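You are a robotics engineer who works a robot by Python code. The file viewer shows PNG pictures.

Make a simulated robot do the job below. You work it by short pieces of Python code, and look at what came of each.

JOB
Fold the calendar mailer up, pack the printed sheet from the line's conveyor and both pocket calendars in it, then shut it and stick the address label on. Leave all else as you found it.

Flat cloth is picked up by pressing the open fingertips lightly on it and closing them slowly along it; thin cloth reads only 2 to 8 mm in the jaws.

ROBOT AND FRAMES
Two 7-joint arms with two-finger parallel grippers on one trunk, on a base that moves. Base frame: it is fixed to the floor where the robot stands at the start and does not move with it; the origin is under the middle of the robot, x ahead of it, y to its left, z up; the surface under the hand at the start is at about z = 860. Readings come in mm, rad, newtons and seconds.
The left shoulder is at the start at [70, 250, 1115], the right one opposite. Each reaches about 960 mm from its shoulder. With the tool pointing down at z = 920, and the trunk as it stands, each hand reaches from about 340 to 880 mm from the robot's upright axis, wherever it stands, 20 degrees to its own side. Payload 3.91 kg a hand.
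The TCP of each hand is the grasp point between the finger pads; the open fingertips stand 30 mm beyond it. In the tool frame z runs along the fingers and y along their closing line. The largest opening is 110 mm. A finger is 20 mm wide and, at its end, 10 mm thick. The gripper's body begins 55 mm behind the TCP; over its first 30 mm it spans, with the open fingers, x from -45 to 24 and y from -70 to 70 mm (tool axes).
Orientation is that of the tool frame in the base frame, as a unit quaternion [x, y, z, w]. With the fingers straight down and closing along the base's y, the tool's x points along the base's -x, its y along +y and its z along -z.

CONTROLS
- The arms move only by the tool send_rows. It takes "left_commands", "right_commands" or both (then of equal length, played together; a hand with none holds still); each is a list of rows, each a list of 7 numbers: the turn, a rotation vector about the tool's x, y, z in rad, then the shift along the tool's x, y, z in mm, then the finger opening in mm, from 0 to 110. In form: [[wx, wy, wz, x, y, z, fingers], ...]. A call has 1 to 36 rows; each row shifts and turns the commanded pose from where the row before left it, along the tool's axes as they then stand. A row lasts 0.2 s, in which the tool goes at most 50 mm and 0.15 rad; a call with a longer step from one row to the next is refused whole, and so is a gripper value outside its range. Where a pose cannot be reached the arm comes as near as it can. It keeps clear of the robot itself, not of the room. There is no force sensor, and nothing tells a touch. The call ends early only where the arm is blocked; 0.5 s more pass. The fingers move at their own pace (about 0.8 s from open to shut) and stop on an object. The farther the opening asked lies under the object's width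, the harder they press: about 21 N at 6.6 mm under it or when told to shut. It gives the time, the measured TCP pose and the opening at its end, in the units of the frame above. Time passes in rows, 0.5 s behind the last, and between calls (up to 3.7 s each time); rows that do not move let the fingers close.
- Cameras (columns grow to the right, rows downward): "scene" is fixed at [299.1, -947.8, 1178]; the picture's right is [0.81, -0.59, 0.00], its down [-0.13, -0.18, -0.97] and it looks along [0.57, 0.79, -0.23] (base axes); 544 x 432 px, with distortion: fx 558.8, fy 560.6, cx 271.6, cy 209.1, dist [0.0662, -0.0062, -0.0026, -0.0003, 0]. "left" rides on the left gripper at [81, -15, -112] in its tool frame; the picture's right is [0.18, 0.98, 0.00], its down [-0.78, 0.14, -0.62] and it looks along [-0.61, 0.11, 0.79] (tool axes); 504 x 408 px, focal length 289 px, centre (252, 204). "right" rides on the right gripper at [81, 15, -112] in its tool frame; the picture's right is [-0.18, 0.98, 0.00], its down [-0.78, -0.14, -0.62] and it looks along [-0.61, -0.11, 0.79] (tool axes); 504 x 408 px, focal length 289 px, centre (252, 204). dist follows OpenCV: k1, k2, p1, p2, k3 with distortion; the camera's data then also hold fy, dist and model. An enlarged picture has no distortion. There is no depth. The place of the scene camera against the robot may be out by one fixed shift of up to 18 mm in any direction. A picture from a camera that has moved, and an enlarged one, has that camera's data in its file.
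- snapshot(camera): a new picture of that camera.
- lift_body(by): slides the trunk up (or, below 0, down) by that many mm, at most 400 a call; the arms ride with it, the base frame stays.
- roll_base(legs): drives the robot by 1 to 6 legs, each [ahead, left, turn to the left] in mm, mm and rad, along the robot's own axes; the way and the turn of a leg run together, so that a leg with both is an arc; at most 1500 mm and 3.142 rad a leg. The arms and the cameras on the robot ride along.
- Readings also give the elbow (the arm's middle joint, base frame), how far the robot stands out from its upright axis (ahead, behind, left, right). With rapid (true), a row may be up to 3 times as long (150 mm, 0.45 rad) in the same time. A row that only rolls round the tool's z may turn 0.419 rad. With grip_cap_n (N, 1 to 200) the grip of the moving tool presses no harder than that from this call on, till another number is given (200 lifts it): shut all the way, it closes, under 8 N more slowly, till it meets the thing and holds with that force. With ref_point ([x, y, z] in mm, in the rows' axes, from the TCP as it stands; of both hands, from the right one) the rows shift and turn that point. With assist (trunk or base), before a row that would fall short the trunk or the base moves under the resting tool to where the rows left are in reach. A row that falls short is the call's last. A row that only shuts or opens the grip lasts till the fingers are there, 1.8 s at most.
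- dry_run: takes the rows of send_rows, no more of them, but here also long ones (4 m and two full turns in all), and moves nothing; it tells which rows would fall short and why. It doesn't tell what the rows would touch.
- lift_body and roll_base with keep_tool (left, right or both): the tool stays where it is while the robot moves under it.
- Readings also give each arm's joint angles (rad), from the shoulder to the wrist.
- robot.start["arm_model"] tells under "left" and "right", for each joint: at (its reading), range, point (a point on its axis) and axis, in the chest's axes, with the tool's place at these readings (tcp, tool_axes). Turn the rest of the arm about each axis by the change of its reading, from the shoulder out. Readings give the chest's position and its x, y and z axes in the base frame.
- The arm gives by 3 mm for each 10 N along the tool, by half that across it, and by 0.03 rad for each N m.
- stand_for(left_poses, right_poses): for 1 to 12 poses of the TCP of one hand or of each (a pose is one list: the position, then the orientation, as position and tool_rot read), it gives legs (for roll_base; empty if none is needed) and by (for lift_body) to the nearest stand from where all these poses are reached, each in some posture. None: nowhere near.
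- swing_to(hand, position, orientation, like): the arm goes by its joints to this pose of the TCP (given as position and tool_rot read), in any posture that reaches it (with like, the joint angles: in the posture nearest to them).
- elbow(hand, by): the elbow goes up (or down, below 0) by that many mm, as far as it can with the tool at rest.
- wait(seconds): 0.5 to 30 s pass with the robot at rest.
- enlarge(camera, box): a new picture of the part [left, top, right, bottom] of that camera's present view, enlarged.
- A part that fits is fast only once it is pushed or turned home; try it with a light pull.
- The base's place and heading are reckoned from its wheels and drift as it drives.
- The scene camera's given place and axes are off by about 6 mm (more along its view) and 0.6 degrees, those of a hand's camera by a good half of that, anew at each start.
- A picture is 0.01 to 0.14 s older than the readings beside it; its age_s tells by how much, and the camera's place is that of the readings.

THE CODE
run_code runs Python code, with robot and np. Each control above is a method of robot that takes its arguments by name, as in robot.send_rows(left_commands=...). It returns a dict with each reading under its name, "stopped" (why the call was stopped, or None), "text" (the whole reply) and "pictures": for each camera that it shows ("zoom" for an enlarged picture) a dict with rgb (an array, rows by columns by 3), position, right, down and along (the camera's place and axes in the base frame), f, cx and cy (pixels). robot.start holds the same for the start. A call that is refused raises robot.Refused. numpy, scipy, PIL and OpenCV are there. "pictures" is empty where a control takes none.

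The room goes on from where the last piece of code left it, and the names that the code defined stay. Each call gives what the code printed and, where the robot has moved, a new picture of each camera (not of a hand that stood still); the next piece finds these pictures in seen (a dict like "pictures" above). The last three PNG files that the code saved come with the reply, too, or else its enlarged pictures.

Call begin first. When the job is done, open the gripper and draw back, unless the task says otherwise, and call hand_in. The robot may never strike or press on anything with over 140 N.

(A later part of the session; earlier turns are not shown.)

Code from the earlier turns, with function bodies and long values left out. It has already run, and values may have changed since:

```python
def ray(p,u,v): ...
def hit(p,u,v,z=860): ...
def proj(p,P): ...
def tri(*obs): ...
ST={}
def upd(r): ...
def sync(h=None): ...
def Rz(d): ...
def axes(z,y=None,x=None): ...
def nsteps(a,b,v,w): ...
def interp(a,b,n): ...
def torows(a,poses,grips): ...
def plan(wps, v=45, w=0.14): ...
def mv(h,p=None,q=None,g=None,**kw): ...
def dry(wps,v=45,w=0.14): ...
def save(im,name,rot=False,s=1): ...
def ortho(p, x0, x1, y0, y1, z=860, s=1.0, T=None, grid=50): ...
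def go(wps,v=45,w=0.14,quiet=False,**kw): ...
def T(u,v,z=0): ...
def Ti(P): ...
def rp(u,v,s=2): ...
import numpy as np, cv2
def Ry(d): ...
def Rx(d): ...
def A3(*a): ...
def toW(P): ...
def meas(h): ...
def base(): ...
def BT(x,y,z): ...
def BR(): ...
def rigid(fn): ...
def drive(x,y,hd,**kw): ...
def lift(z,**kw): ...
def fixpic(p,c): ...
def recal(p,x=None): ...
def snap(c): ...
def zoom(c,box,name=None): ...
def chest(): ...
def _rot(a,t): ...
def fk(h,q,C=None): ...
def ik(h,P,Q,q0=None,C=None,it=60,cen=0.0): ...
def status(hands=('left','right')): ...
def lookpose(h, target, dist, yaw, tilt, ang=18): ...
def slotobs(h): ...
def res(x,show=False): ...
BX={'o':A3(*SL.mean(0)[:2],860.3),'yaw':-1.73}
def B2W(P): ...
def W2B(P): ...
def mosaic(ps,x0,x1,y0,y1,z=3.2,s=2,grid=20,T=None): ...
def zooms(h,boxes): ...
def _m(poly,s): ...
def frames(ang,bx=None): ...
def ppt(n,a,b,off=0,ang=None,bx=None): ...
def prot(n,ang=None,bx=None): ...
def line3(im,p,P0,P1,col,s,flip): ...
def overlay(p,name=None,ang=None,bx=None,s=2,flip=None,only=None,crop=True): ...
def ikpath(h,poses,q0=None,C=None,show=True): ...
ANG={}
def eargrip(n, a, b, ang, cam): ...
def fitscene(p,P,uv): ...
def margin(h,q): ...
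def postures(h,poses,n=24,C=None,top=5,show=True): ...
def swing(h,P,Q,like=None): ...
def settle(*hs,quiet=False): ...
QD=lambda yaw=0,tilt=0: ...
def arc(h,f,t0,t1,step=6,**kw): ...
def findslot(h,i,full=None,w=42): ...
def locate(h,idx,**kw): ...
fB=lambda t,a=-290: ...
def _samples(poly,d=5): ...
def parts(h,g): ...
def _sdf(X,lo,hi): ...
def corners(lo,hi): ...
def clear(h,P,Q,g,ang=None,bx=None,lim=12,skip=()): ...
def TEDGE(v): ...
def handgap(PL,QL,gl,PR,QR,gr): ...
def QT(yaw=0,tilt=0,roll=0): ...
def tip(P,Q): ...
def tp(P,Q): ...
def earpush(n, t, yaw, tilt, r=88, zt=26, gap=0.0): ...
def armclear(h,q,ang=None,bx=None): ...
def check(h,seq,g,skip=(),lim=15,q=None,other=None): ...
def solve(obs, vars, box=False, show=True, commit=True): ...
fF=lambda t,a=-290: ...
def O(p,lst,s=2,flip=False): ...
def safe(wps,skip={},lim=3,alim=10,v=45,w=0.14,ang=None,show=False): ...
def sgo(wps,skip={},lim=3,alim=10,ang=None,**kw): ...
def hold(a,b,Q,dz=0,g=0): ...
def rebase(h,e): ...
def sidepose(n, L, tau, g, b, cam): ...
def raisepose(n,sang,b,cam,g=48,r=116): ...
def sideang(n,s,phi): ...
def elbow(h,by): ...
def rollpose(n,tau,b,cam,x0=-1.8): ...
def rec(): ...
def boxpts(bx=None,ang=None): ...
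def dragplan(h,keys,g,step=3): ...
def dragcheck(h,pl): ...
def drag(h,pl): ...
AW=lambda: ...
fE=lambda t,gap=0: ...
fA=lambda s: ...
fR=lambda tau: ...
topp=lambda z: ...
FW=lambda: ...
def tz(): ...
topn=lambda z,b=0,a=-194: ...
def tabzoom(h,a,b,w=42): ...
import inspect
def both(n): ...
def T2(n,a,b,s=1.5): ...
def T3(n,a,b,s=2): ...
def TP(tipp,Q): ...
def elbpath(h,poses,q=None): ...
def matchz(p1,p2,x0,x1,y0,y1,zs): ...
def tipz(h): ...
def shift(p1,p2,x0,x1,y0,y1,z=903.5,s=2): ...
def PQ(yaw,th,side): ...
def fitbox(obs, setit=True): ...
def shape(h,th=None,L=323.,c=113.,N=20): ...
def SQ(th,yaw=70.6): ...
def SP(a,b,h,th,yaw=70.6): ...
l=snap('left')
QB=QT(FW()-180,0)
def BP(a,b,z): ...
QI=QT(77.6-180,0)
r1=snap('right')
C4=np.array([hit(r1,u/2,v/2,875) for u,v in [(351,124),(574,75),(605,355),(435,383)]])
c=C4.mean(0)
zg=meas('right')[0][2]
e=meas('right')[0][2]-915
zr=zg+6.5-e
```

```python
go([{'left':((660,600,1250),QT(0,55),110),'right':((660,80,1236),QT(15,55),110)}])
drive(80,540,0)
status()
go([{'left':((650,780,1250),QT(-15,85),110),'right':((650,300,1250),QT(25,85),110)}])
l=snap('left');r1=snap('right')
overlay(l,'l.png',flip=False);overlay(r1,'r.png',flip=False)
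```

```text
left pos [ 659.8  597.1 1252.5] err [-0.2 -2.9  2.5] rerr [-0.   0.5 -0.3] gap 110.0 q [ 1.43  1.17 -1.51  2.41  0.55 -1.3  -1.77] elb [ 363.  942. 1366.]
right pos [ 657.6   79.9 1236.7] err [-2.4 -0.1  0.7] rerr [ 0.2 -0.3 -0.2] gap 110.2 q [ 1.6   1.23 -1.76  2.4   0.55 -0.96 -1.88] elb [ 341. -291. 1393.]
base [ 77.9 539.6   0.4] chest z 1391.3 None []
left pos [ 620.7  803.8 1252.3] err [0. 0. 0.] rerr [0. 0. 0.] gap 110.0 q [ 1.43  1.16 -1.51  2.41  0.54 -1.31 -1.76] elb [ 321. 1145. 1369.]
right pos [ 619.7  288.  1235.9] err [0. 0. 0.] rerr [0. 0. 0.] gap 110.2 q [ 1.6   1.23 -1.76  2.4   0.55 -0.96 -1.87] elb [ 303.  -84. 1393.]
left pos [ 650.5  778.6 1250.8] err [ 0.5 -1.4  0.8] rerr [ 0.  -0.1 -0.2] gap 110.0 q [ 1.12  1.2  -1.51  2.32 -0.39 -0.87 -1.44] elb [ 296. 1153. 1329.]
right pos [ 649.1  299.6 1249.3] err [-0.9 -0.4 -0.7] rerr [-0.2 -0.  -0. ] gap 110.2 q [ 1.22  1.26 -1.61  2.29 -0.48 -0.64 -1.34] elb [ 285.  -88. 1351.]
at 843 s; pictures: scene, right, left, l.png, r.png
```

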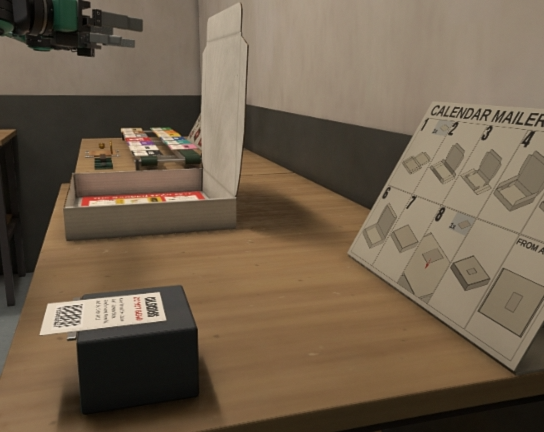

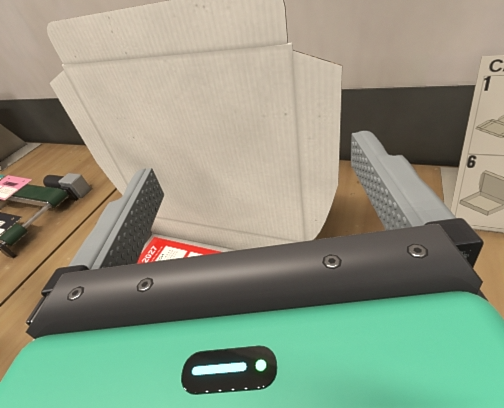

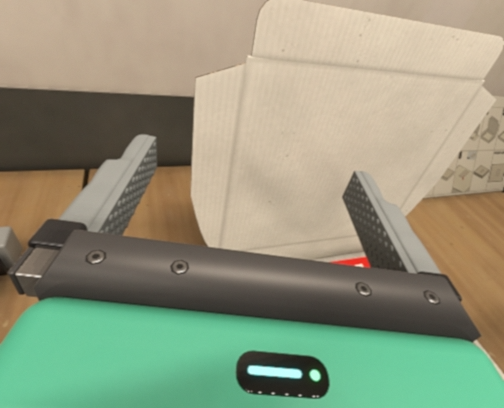

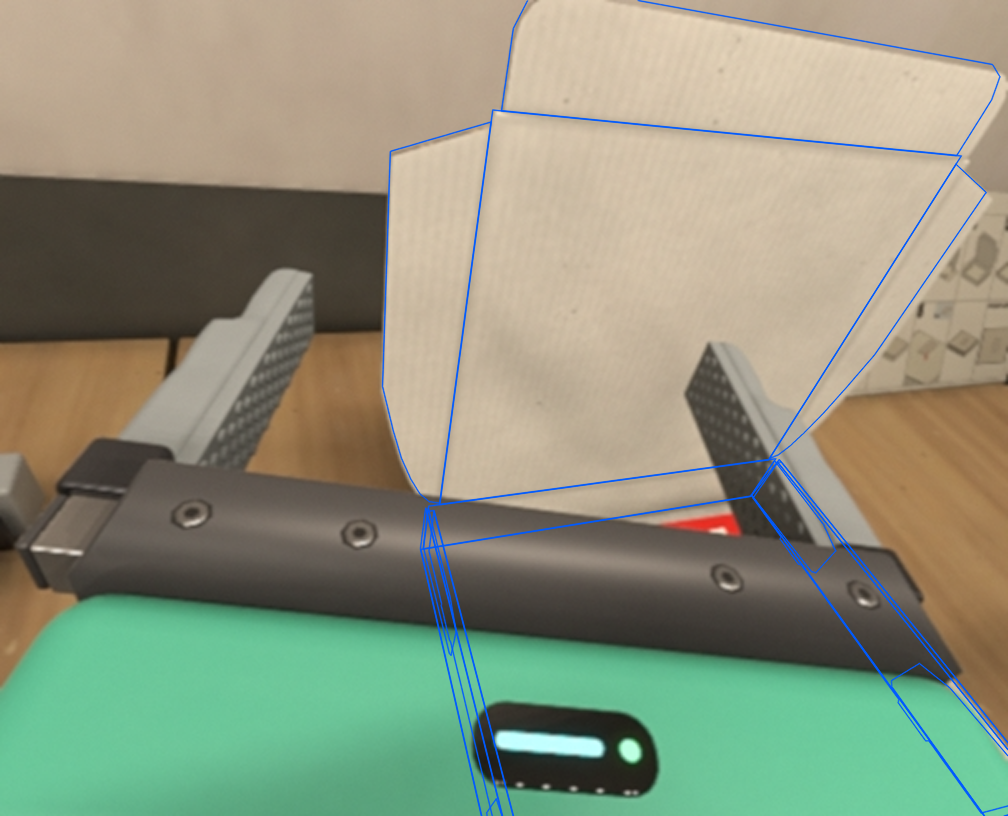

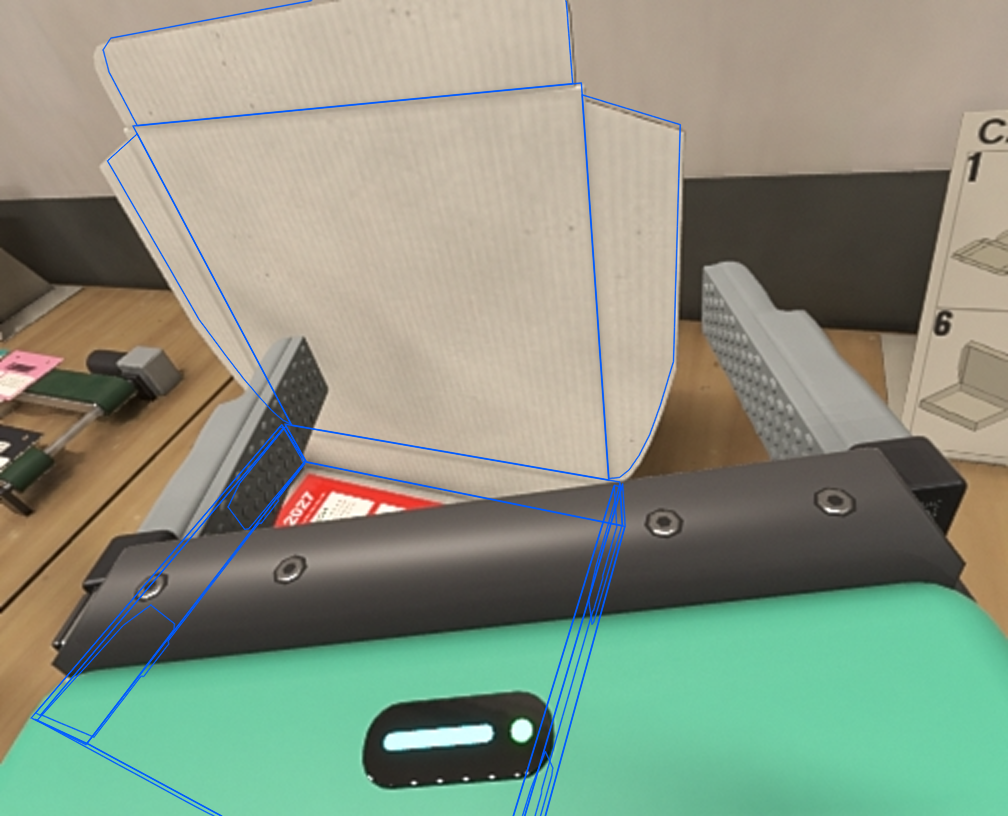

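```python
for n,a,b_,mp in [('lf',(391,155),(100,166),('lf',240,-528)),('ln',(993,197),(685,129),('ln',-240,-528)),('lid f',(494,112),(125,129),('lid',186,-553)),('lid n',(970,160),(583,86),('lid',-186,-553))]:
    X,e=tri((l,a[0]/2,a[1]/2),(r1,b_[0]/2,b_[1]/2));print(n,np.round(W2B(X),1),e,'model',np.round(W2B(ppt(*mp)),1))
LA,RA=l,r1
go([{'left':((600,720,1160),QT(-10,48),110),'right':((600,360,1160),QT(20,48),110)}])
l=snap('left');r1=snap('right')
overlay(l,'l.png',flip=False);overlay(r1,'r.png',flip=False)
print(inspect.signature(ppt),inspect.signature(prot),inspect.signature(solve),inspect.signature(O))
```

```text
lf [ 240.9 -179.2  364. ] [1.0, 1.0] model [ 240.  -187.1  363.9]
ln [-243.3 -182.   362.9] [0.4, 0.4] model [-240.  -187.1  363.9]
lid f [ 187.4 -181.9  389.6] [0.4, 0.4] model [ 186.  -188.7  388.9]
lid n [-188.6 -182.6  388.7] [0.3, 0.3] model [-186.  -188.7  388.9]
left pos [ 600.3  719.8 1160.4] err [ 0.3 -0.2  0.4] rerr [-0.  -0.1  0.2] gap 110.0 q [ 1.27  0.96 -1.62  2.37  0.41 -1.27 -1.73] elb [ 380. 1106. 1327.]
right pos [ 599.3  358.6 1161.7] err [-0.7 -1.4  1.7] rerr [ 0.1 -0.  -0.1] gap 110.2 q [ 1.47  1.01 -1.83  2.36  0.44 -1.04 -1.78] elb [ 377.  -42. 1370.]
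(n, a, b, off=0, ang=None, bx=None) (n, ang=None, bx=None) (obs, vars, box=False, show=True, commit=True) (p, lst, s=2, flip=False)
at 845 s; pictures: scene, right, left, l.png, r.png
```

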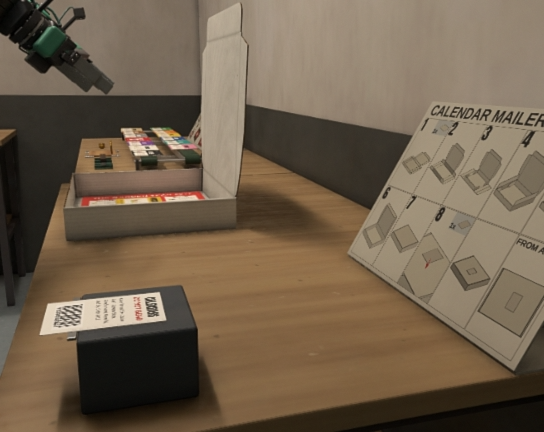

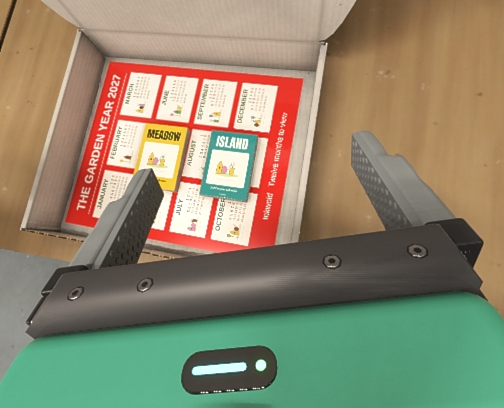

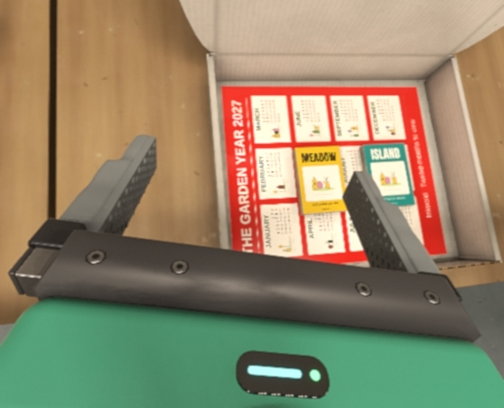

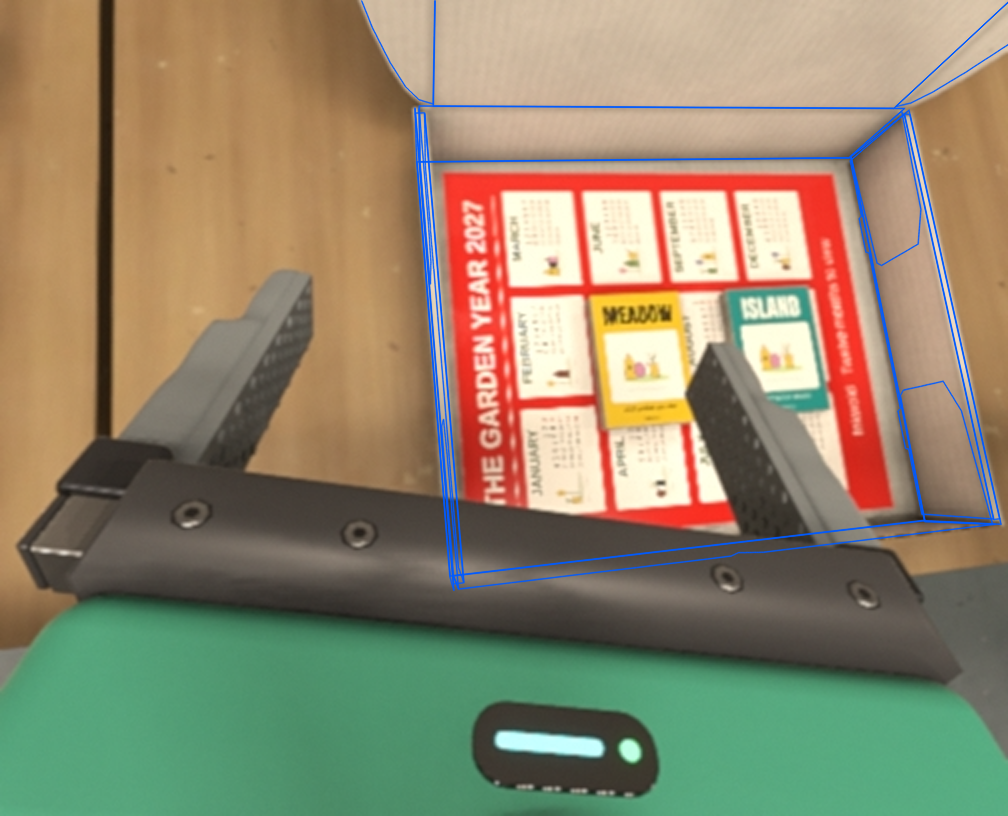

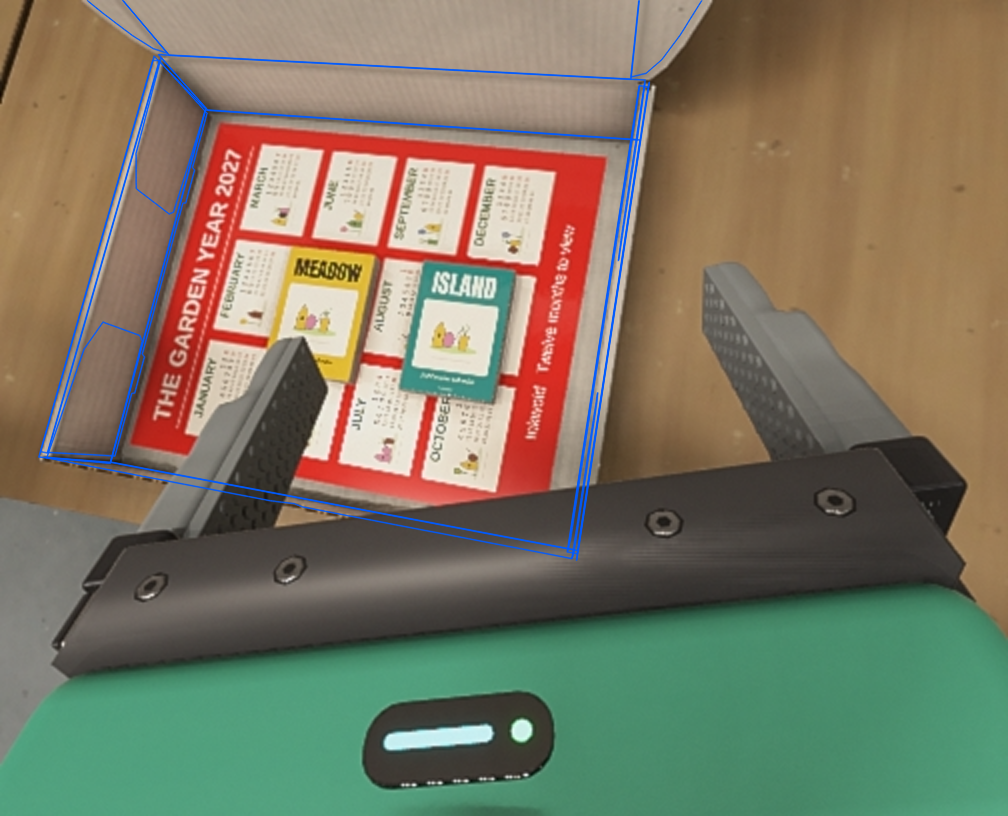

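```python
ANG['lid']=0.0;ANG['tuck']=0;ANG['lf']=0;BX['o']=np.array([696.,536.3,860.3])
print(np.round(W2B(ppt('floor',0,0)),2), np.round(W2B(ppt('lf',240,-528,0,dict(ANG,lf=90))),1), np.round(W2B(ppt('tuck',0,-611,0,dict(ANG,tuck=90))),1))
def FP(n,phi,back=0,diag=45,cam=1,w=46,s=235):
    sg=1 if n=='lf' else -1
    an=dict(ANG);an[n]=phi
    R=prot(n,an);d=np.radians(diag)
    z=R.apply([-sg*np.cos(d),np.sin(d),0]);x=R.apply([-sg*np.sin(d),-np.cos(d),0])*cam
    P=ppt(n,sg*(186.5+w),-229-s,0,an)-back*z
    return P,axes(z,x=x)
for h,n in (('left','lf'),('right','ln')):
    for cam in (1,-1):
        print(h,cam,np.round(FP(n,0,cam=cam)[1].apply([1,0,0]),2))
        postures(h,[FP(n,0,60,cam=cam)]+[FP(n,p,0,cam=cam) for p in (0,30,60,90,120)]+[FP(n,76,70,cam=cam)],top=3)
```

```text
[0.  0.  1.6] [ 186.  -128.   366.7] [   0.  -125.1  391.9]
left 1 [ 0.07 -0.7   0.71]
0.39 elbz 1353 [ 1.52  0.56 -1.66  0.7  -0.71  1.39 -1.49] [ 1.72  0.81 -1.89  1.83 -2.18  0.89  1.1 ]
0.24 elbz 1235 [ 1.23  0.46 -0.72  0.7  -1.51  1.66 -1.36] [ 1.3   0.83 -1.33  1.83 -2.27  1.13  0.88]
0.2 elbz 1404 [ 1.73  0.47 -2.37  0.7  -0.08  1.31 -1.7 ] [ 1.76  0.81 -1.93  1.83 -2.17  0.86  1.12]
left -1 [-0.07  0.7  -0.71]
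0.46 elbz 1326 [ 1.45  0.56 -1.48  0.7   2.27 -1.43 -1.45] [ 1.46  0.84 -1.53  1.83  0.91 -1.05  0.96]
0.26 elbz 1156 [ 1.18  0.39 -0.47  0.7   1.4  -1.74 -1.36] [ 0.82  0.58 -0.63  1.83  0.63 -1.46  0.52]
right 1 [-0.    0.71  0.71]
0.22 elbz 1293 [ 1.43  0.31 -1.11  0.25 -1.23  1.67 -1.64] [ 1.47  0.83 -1.55  1.76 -2.15  0.96  0.82]
0.05 elbz 1360 [ 1.53  0.32 -1.93  0.25 -0.45  1.6  -1.71] [ 1.86  0.76 -2.08  1.76 -2.06  0.7   1.03]
right -1 [ 0.   -0.71 -0.71]
0.22 elbz 1246 [ 1.42  0.3  -0.96  0.25  1.77 -1.69 -1.64] [ 1.14  0.77 -1.09  1.76  0.88 -1.17  0.64]
0.22 elbz 1321 [ 1.48  0.32 -1.47  0.25  2.26 -1.64 -1.67] [ 1.45  0.83 -1.52  1.76  0.98 -0.97  0.81]
0.21 elbz 1102 [ 1.37  0.21 -0.1   0.25  0.91 -1.8  -1.67] [ 0.69  0.26 -0.25  1.76  0.43 -1.6   0.09]
at 845 s; pictures: none, as the robot has not moved
```

```python
drive(150,540,0)
status()
l=snap('left');r1=snap('right')
overlay(r1,'r.png',flip=False)
postures('left',[FP('lf',0,70)]+[FP('lf',p,0) for p in (0,30,60,90,120)]+[FP('lf',76,70)],top=3)
P0,Q0=FP('lf',0,70)
Pm=np.array([700,900,1270.])
q,e1,e2=ik('left',Pm,Q0,q0=np.array([1.52,0.9,-1.66,1.3,-0.9,1.3,-1.2]));print(q,e1,e2)
go([{'left':((640,900,1240),QT(-10,48),40)}])
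swing('left',Pm,Q0,like=q)
```

```text
base [151.2 539.    0.6] chest z 1397.9 None []
left pos [ 670.6  720.8 1160.7] err [0. 0. 0.] rerr [0. 0. 0.] gap 110.0 q [ 1.27  0.97 -1.62  2.37  0.41 -1.27 -1.73] elb [ 450. 1108. 1327.]
right pos [ 669.2  359.  1161.4] err [0. 0. 0.] rerr [0. 0. 0.] gap 110.2 q [ 1.47  1.02 -1.83  2.37  0.44 -1.04 -1.78] elb [ 451.  -42. 1372.]
0.38 elbz 1408 [ 1.78  0.75 -2.14  1.15 -0.4   1.14 -1.53] [ 1.71  0.92 -1.87  2.06 -2.28  0.99  1.22]
0.25 elbz 1249 [ 1.11  0.7  -0.83  1.15 -1.32  1.56 -1.17] [ 1.3   0.93 -1.37  2.06 -2.32  1.19  1.02]
[ 1.594  1.278 -1.585  1.698 -0.822  1.287 -1.198] 0.02727866208781756 0.00457131002597863
left pos [ 638.3  901.8 1239.6] err [-1.7  1.8 -0.4] rerr [-0.   0.   0.2] gap 39.9 q [ 1.4   1.58 -1.51  2.42  0.85 -0.89 -2.21] elb [ 234. 1186. 1396.]
left pos [ 698.7  900.6 1269.3] err [-1.3  0.6 -0.7] rerr [0.3 0.2 0. ] gap 39.9 q [ 1.62  1.29 -1.59  1.71 -0.82  1.3  -1.18] elb [ 347. 1167. 1397.]
at 852 s; pictures: scene, right, left, r.png
```

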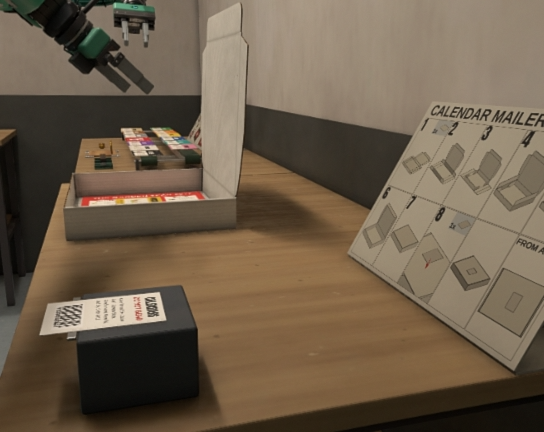

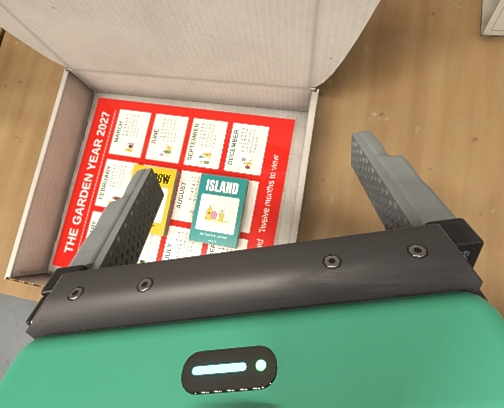

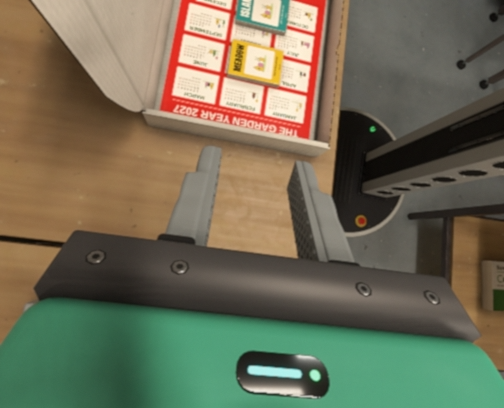

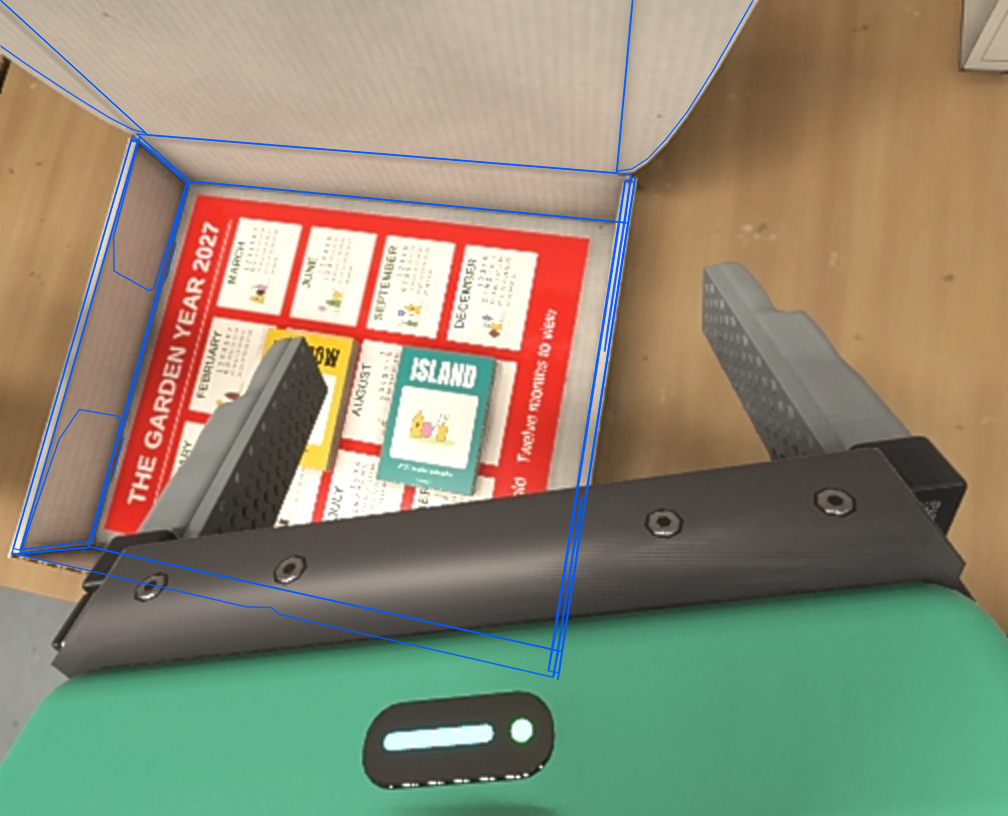

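```python
BX['o'][0]=694.2
sgo([{'right':((700,300,1230),QT(38,80),110),'left':(*FP('lf',0,120),40)},{'left':(*FP('lf',0,60),40),'v':20}])
l=snap('left');r1=snap('right')
overlay(l,'l.png',flip=False);overlay(r1,'r.png',flip=False)
```

```text
left pos [ 862.5  819.6 1201.9] err [ 0.6  0.2 -1.1] rerr [-0.  -0.1 -0.1] gap 39.9 q [ 1.51  0.82 -1.61  1.19 -0.8   1.24 -1.31] elb [ 508. 1068. 1377.]
right pos [ 701.9  301.  1230.2] err [1.9 1.  0.2] rerr [0.2 0.2 0.1] gap 110.2 q [ 1.16  1.34 -1.53  2.26 -0.43 -0.29 -1.39] elb [ 327.  -96. 1351.]
at 855 s; pictures: scene, right, left, l.png, r.png
```

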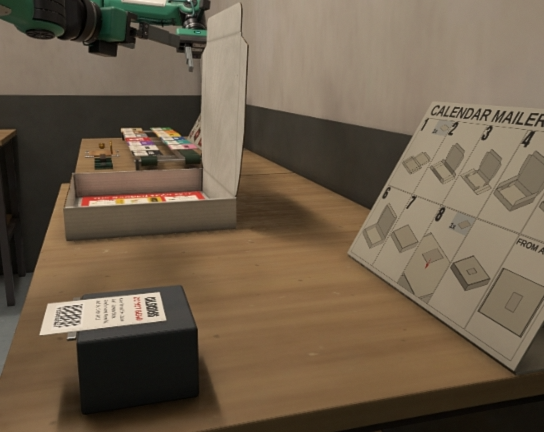

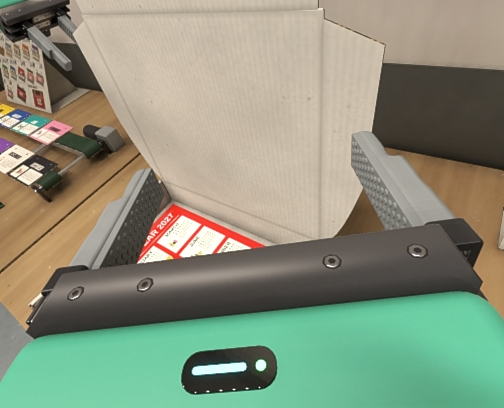

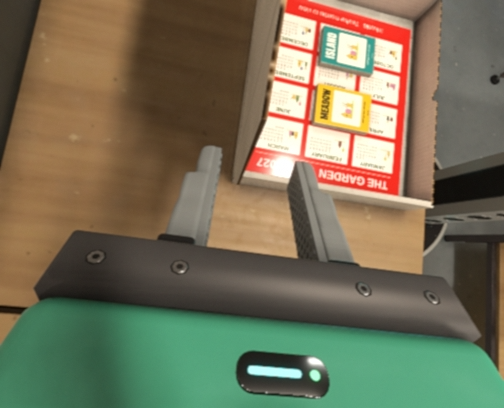

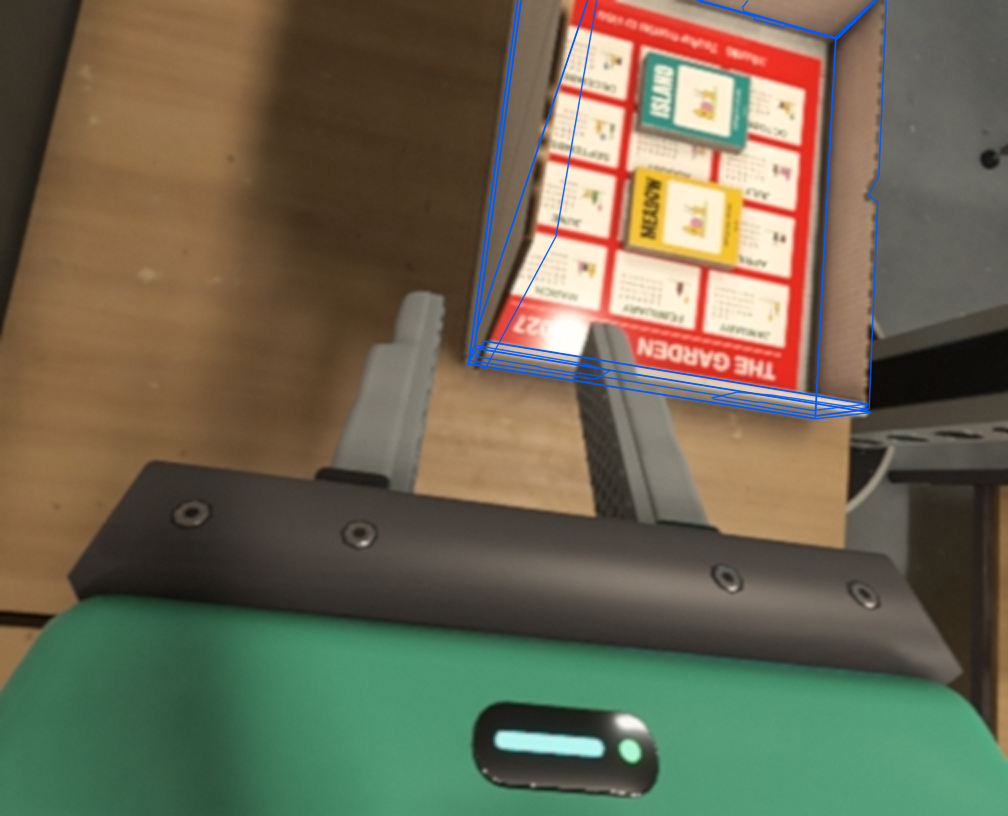

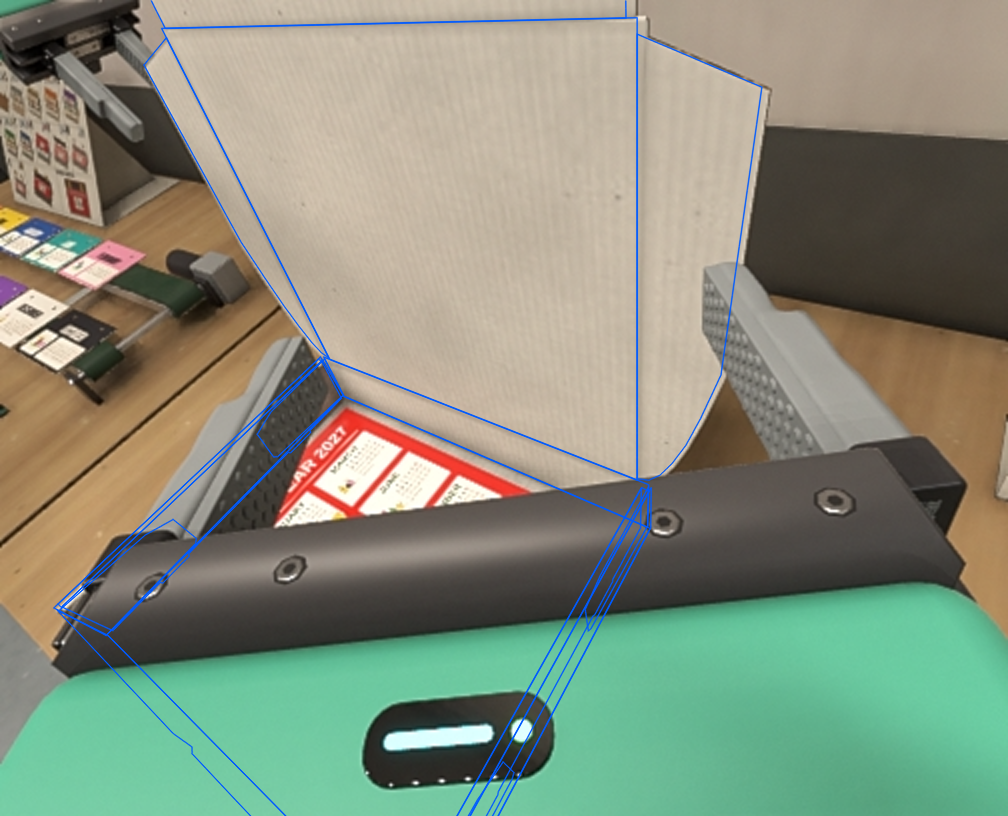

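```python
solve(O(l,[('lf',240,-528,535,233)])+O(r1,[('ln',-240,-528,770,89),('lf',240,-528,144,66)]),['lid'])
print(ANG['lid'])
sgo([{'left':(*FP('lf',0,60),40),'v':10},{'left':(*FP('lf',0,0),30),'v':12}],skip={'left':['lf']})
l=snap('left');r1=snap('right')
overlay(l,'l.png',flip=False);overlay(r1,'r.png',flip=False)
```

```text
{'lid': -0.5} [694.2 536.3 860.3] 92.7 res [2.3 3.  2.7]
-0.4653611634071037
left pos [ 863.1  777.  1160.1] err [-0.8 -0.1 -0.4] rerr [0.  0.1 0. ] gap 30.1 q [ 1.45  0.76 -1.62  1.2  -0.83  1.15 -1.29] elb [ 522. 1049. 1356.]
at 857 s; pictures: scene, left, l.png, r.png
```

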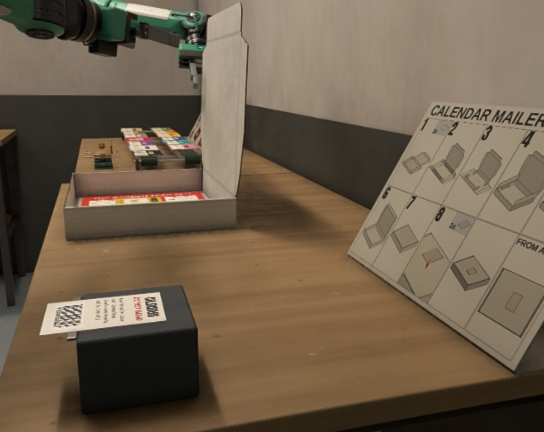

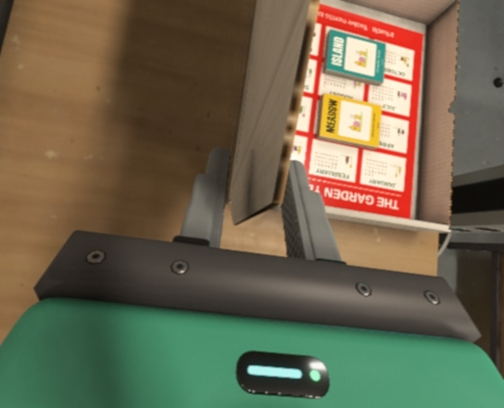

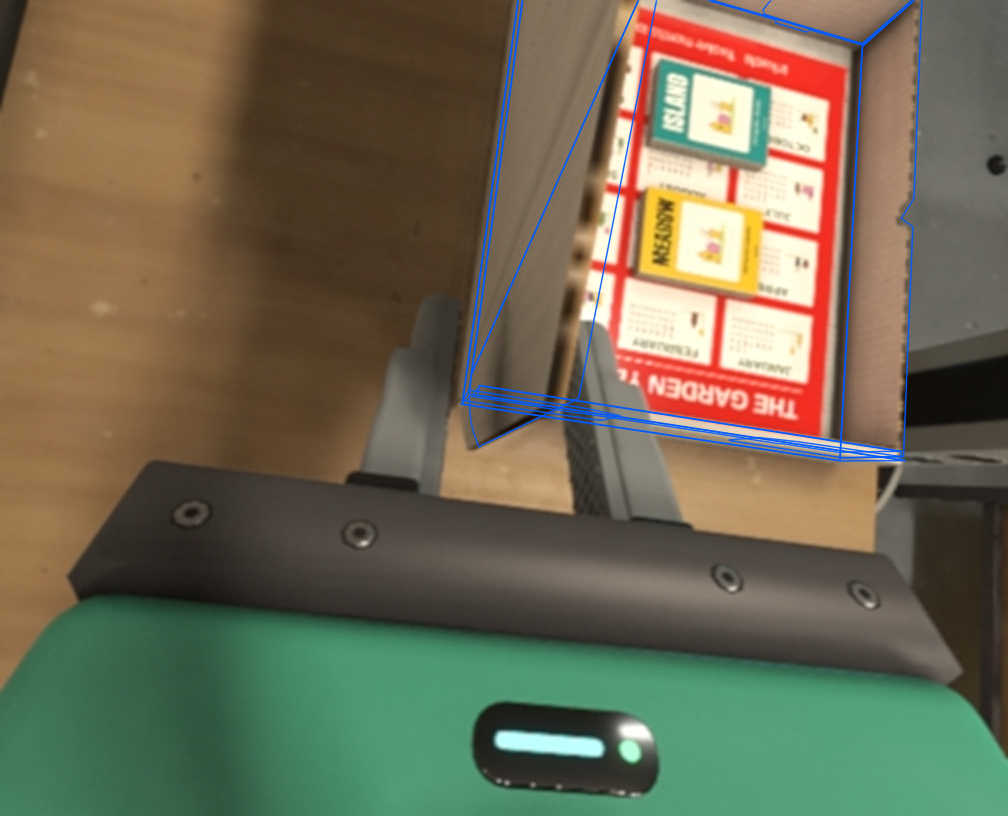

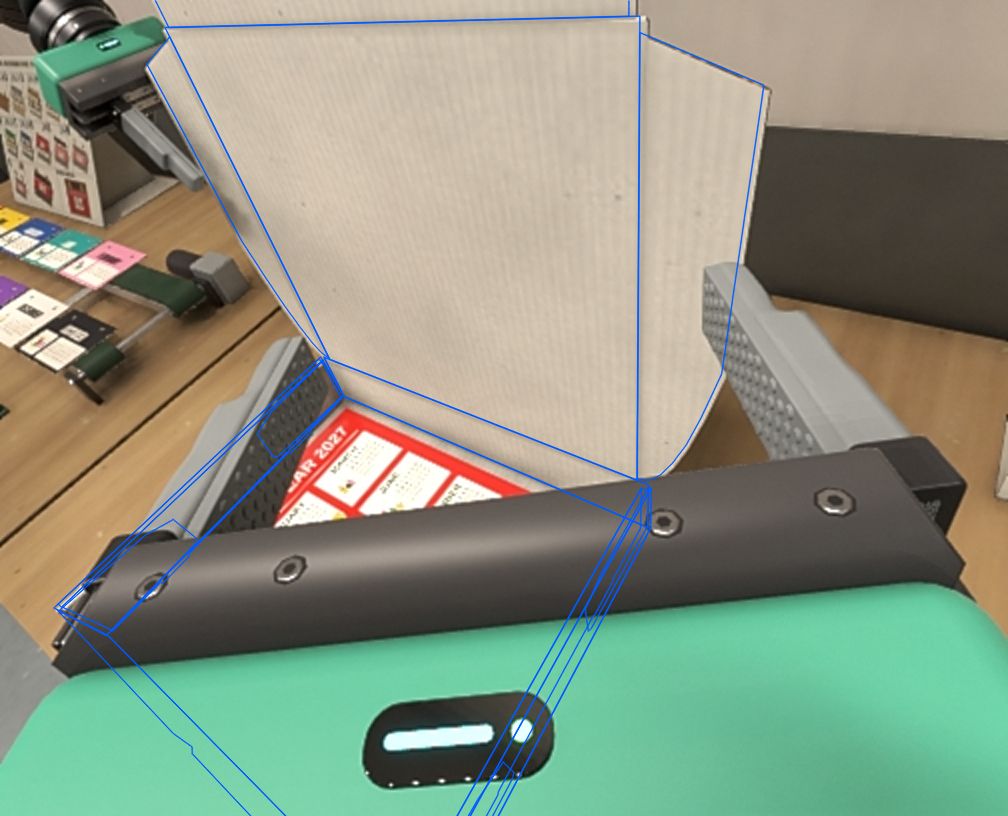

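```python
ANG['lid']=-0.9
def farc(h,n,p0,p1,g=0,step=4,**kw):
    N=max(1,int(np.ceil(abs(p1-p0)/step)))
    go([{h:(*FP(n,p,**kw),g),'n':1} for p in np.linspace(p0,p1,N+1)[1:]])
    ANG[n]=p1
for p in (60,90,122):
    print(p,check('left',[FP('lf',p)],3,skip=['lf']))
go([{'left':(*FP('lf',0),12),'n':2},{'left':(*FP('lf',0),0),'n':3}])
farc('left','lf',0,60)
l=snap('left');r1=snap('right')
overlay(l,'l.png',flip=False);overlay(r1,'r.png',flip=False)
```

```text
[ 199. -159.  280.] {} arm (130, 'lf') [ 1.79  0.84 -2.1   1.82 -2.06  0.56  0.83]  
60 [ 1.787  0.845 -2.103  1.825 -2.056  0.557  0.832]
[ 186. -156.  280.] {} arm (136, 'tuck') [ 1.65  0.72 -1.91  1.88 -2.36  1.11  1.49]  
90 [ 1.648  0.72  -1.909  1.88  -2.362  1.108  1.49 ]
[ 173. -160.  280.] {'tip+:lid': 7.9} arm (108, 'tuck') [ 1.57  0.49 -1.8   1.7  -2.3   1.58  1.88]  
122 [ 1.567  0.488 -1.8    1.702 -2.303  1.585  1.884]
left pos [ 865.8  777.6 1160.2] err [ 0.1  0.5 -0.2] rerr [ 0.1 -0.1  0. ] gap 2.5 q [ 1.45  0.75 -1.62  1.19 -0.83  1.16 -1.29] elb [ 521. 1048. 1354.]
left pos [ 826.2  753.1 1163.4] err [-0.4  1.1  0.5] rerr [-0.2 -0.  -0.2] gap 2.5 q [ 1.78  0.85 -2.1   1.83 -2.07  0.55  0.84] elb [ 491. 1077. 1446.]
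at 862 s; pictures: scene, left, l.png, r.png
```

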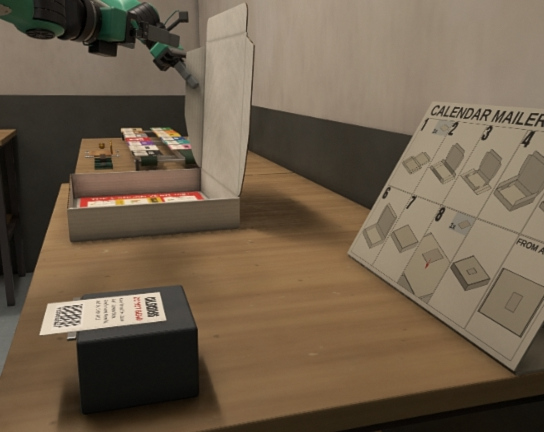

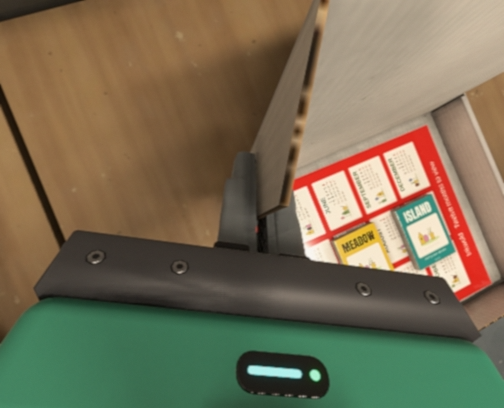

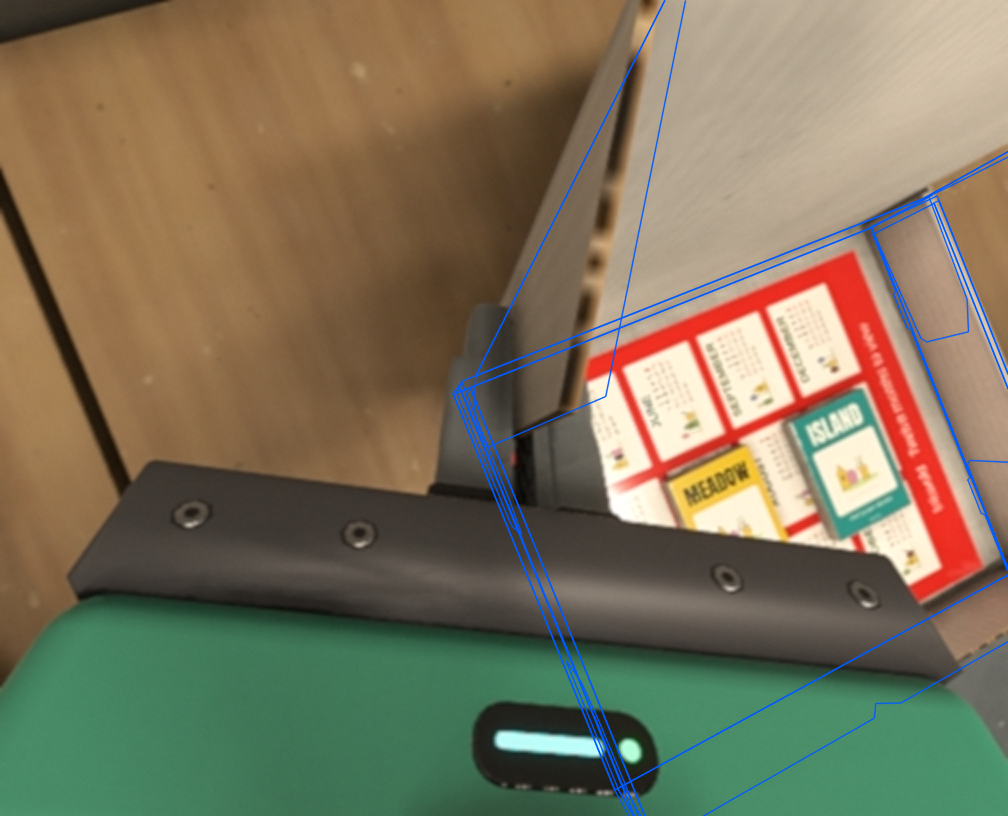

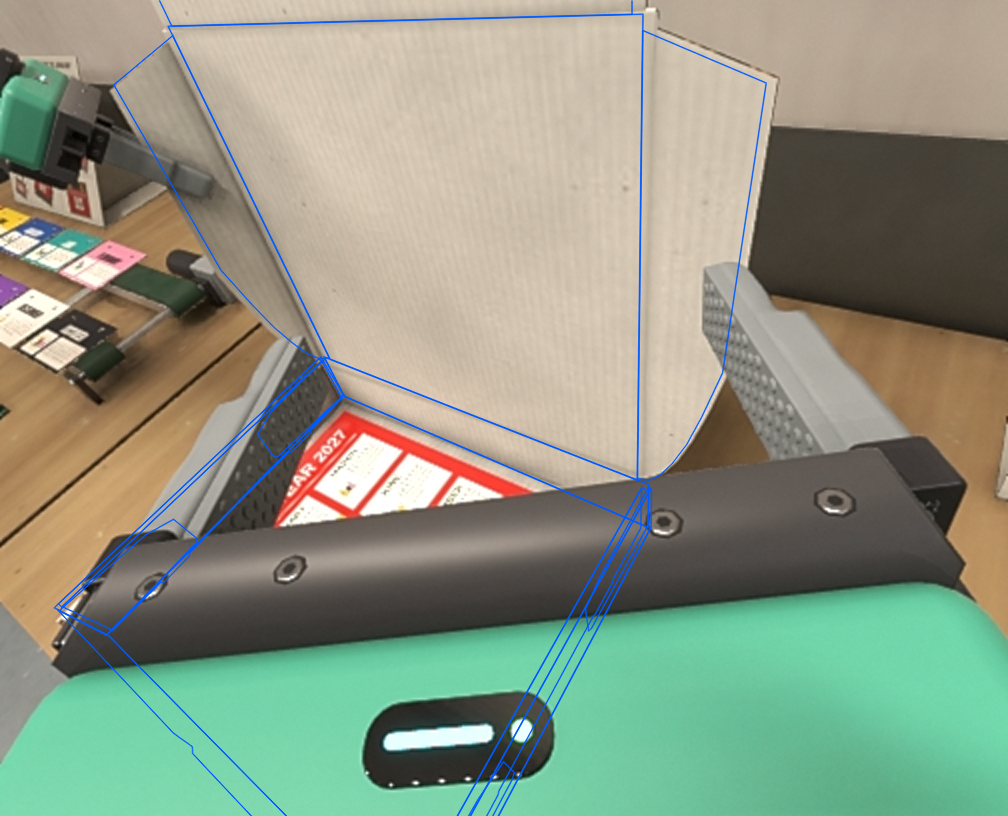

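```python
s0=snap('scene')
farc('left','lf',60,92)
s1=snap('scene');l=snap('left');r1=snap('right')
overlay(l,'l.png',flip=False);overlay(r1,'r.png',flip=False)
save(np.hstack([s0['rgb'][0:260,40:280],s1['rgb'][0:260,40:280]]),'a.png',s=2.5)
```

```text
left pos [ 822.  727. 1164.] err [0.4 0.1 0.7] rerr [-0.3 -0.2 -0.1] gap 2.5 q [ 1.7   0.7  -1.97  1.88 -2.35  1.11  1.56] elb [ 533. 1030. 1427.]
at 865 s; pictures: scene, left, l.png, r.png, a.png
```

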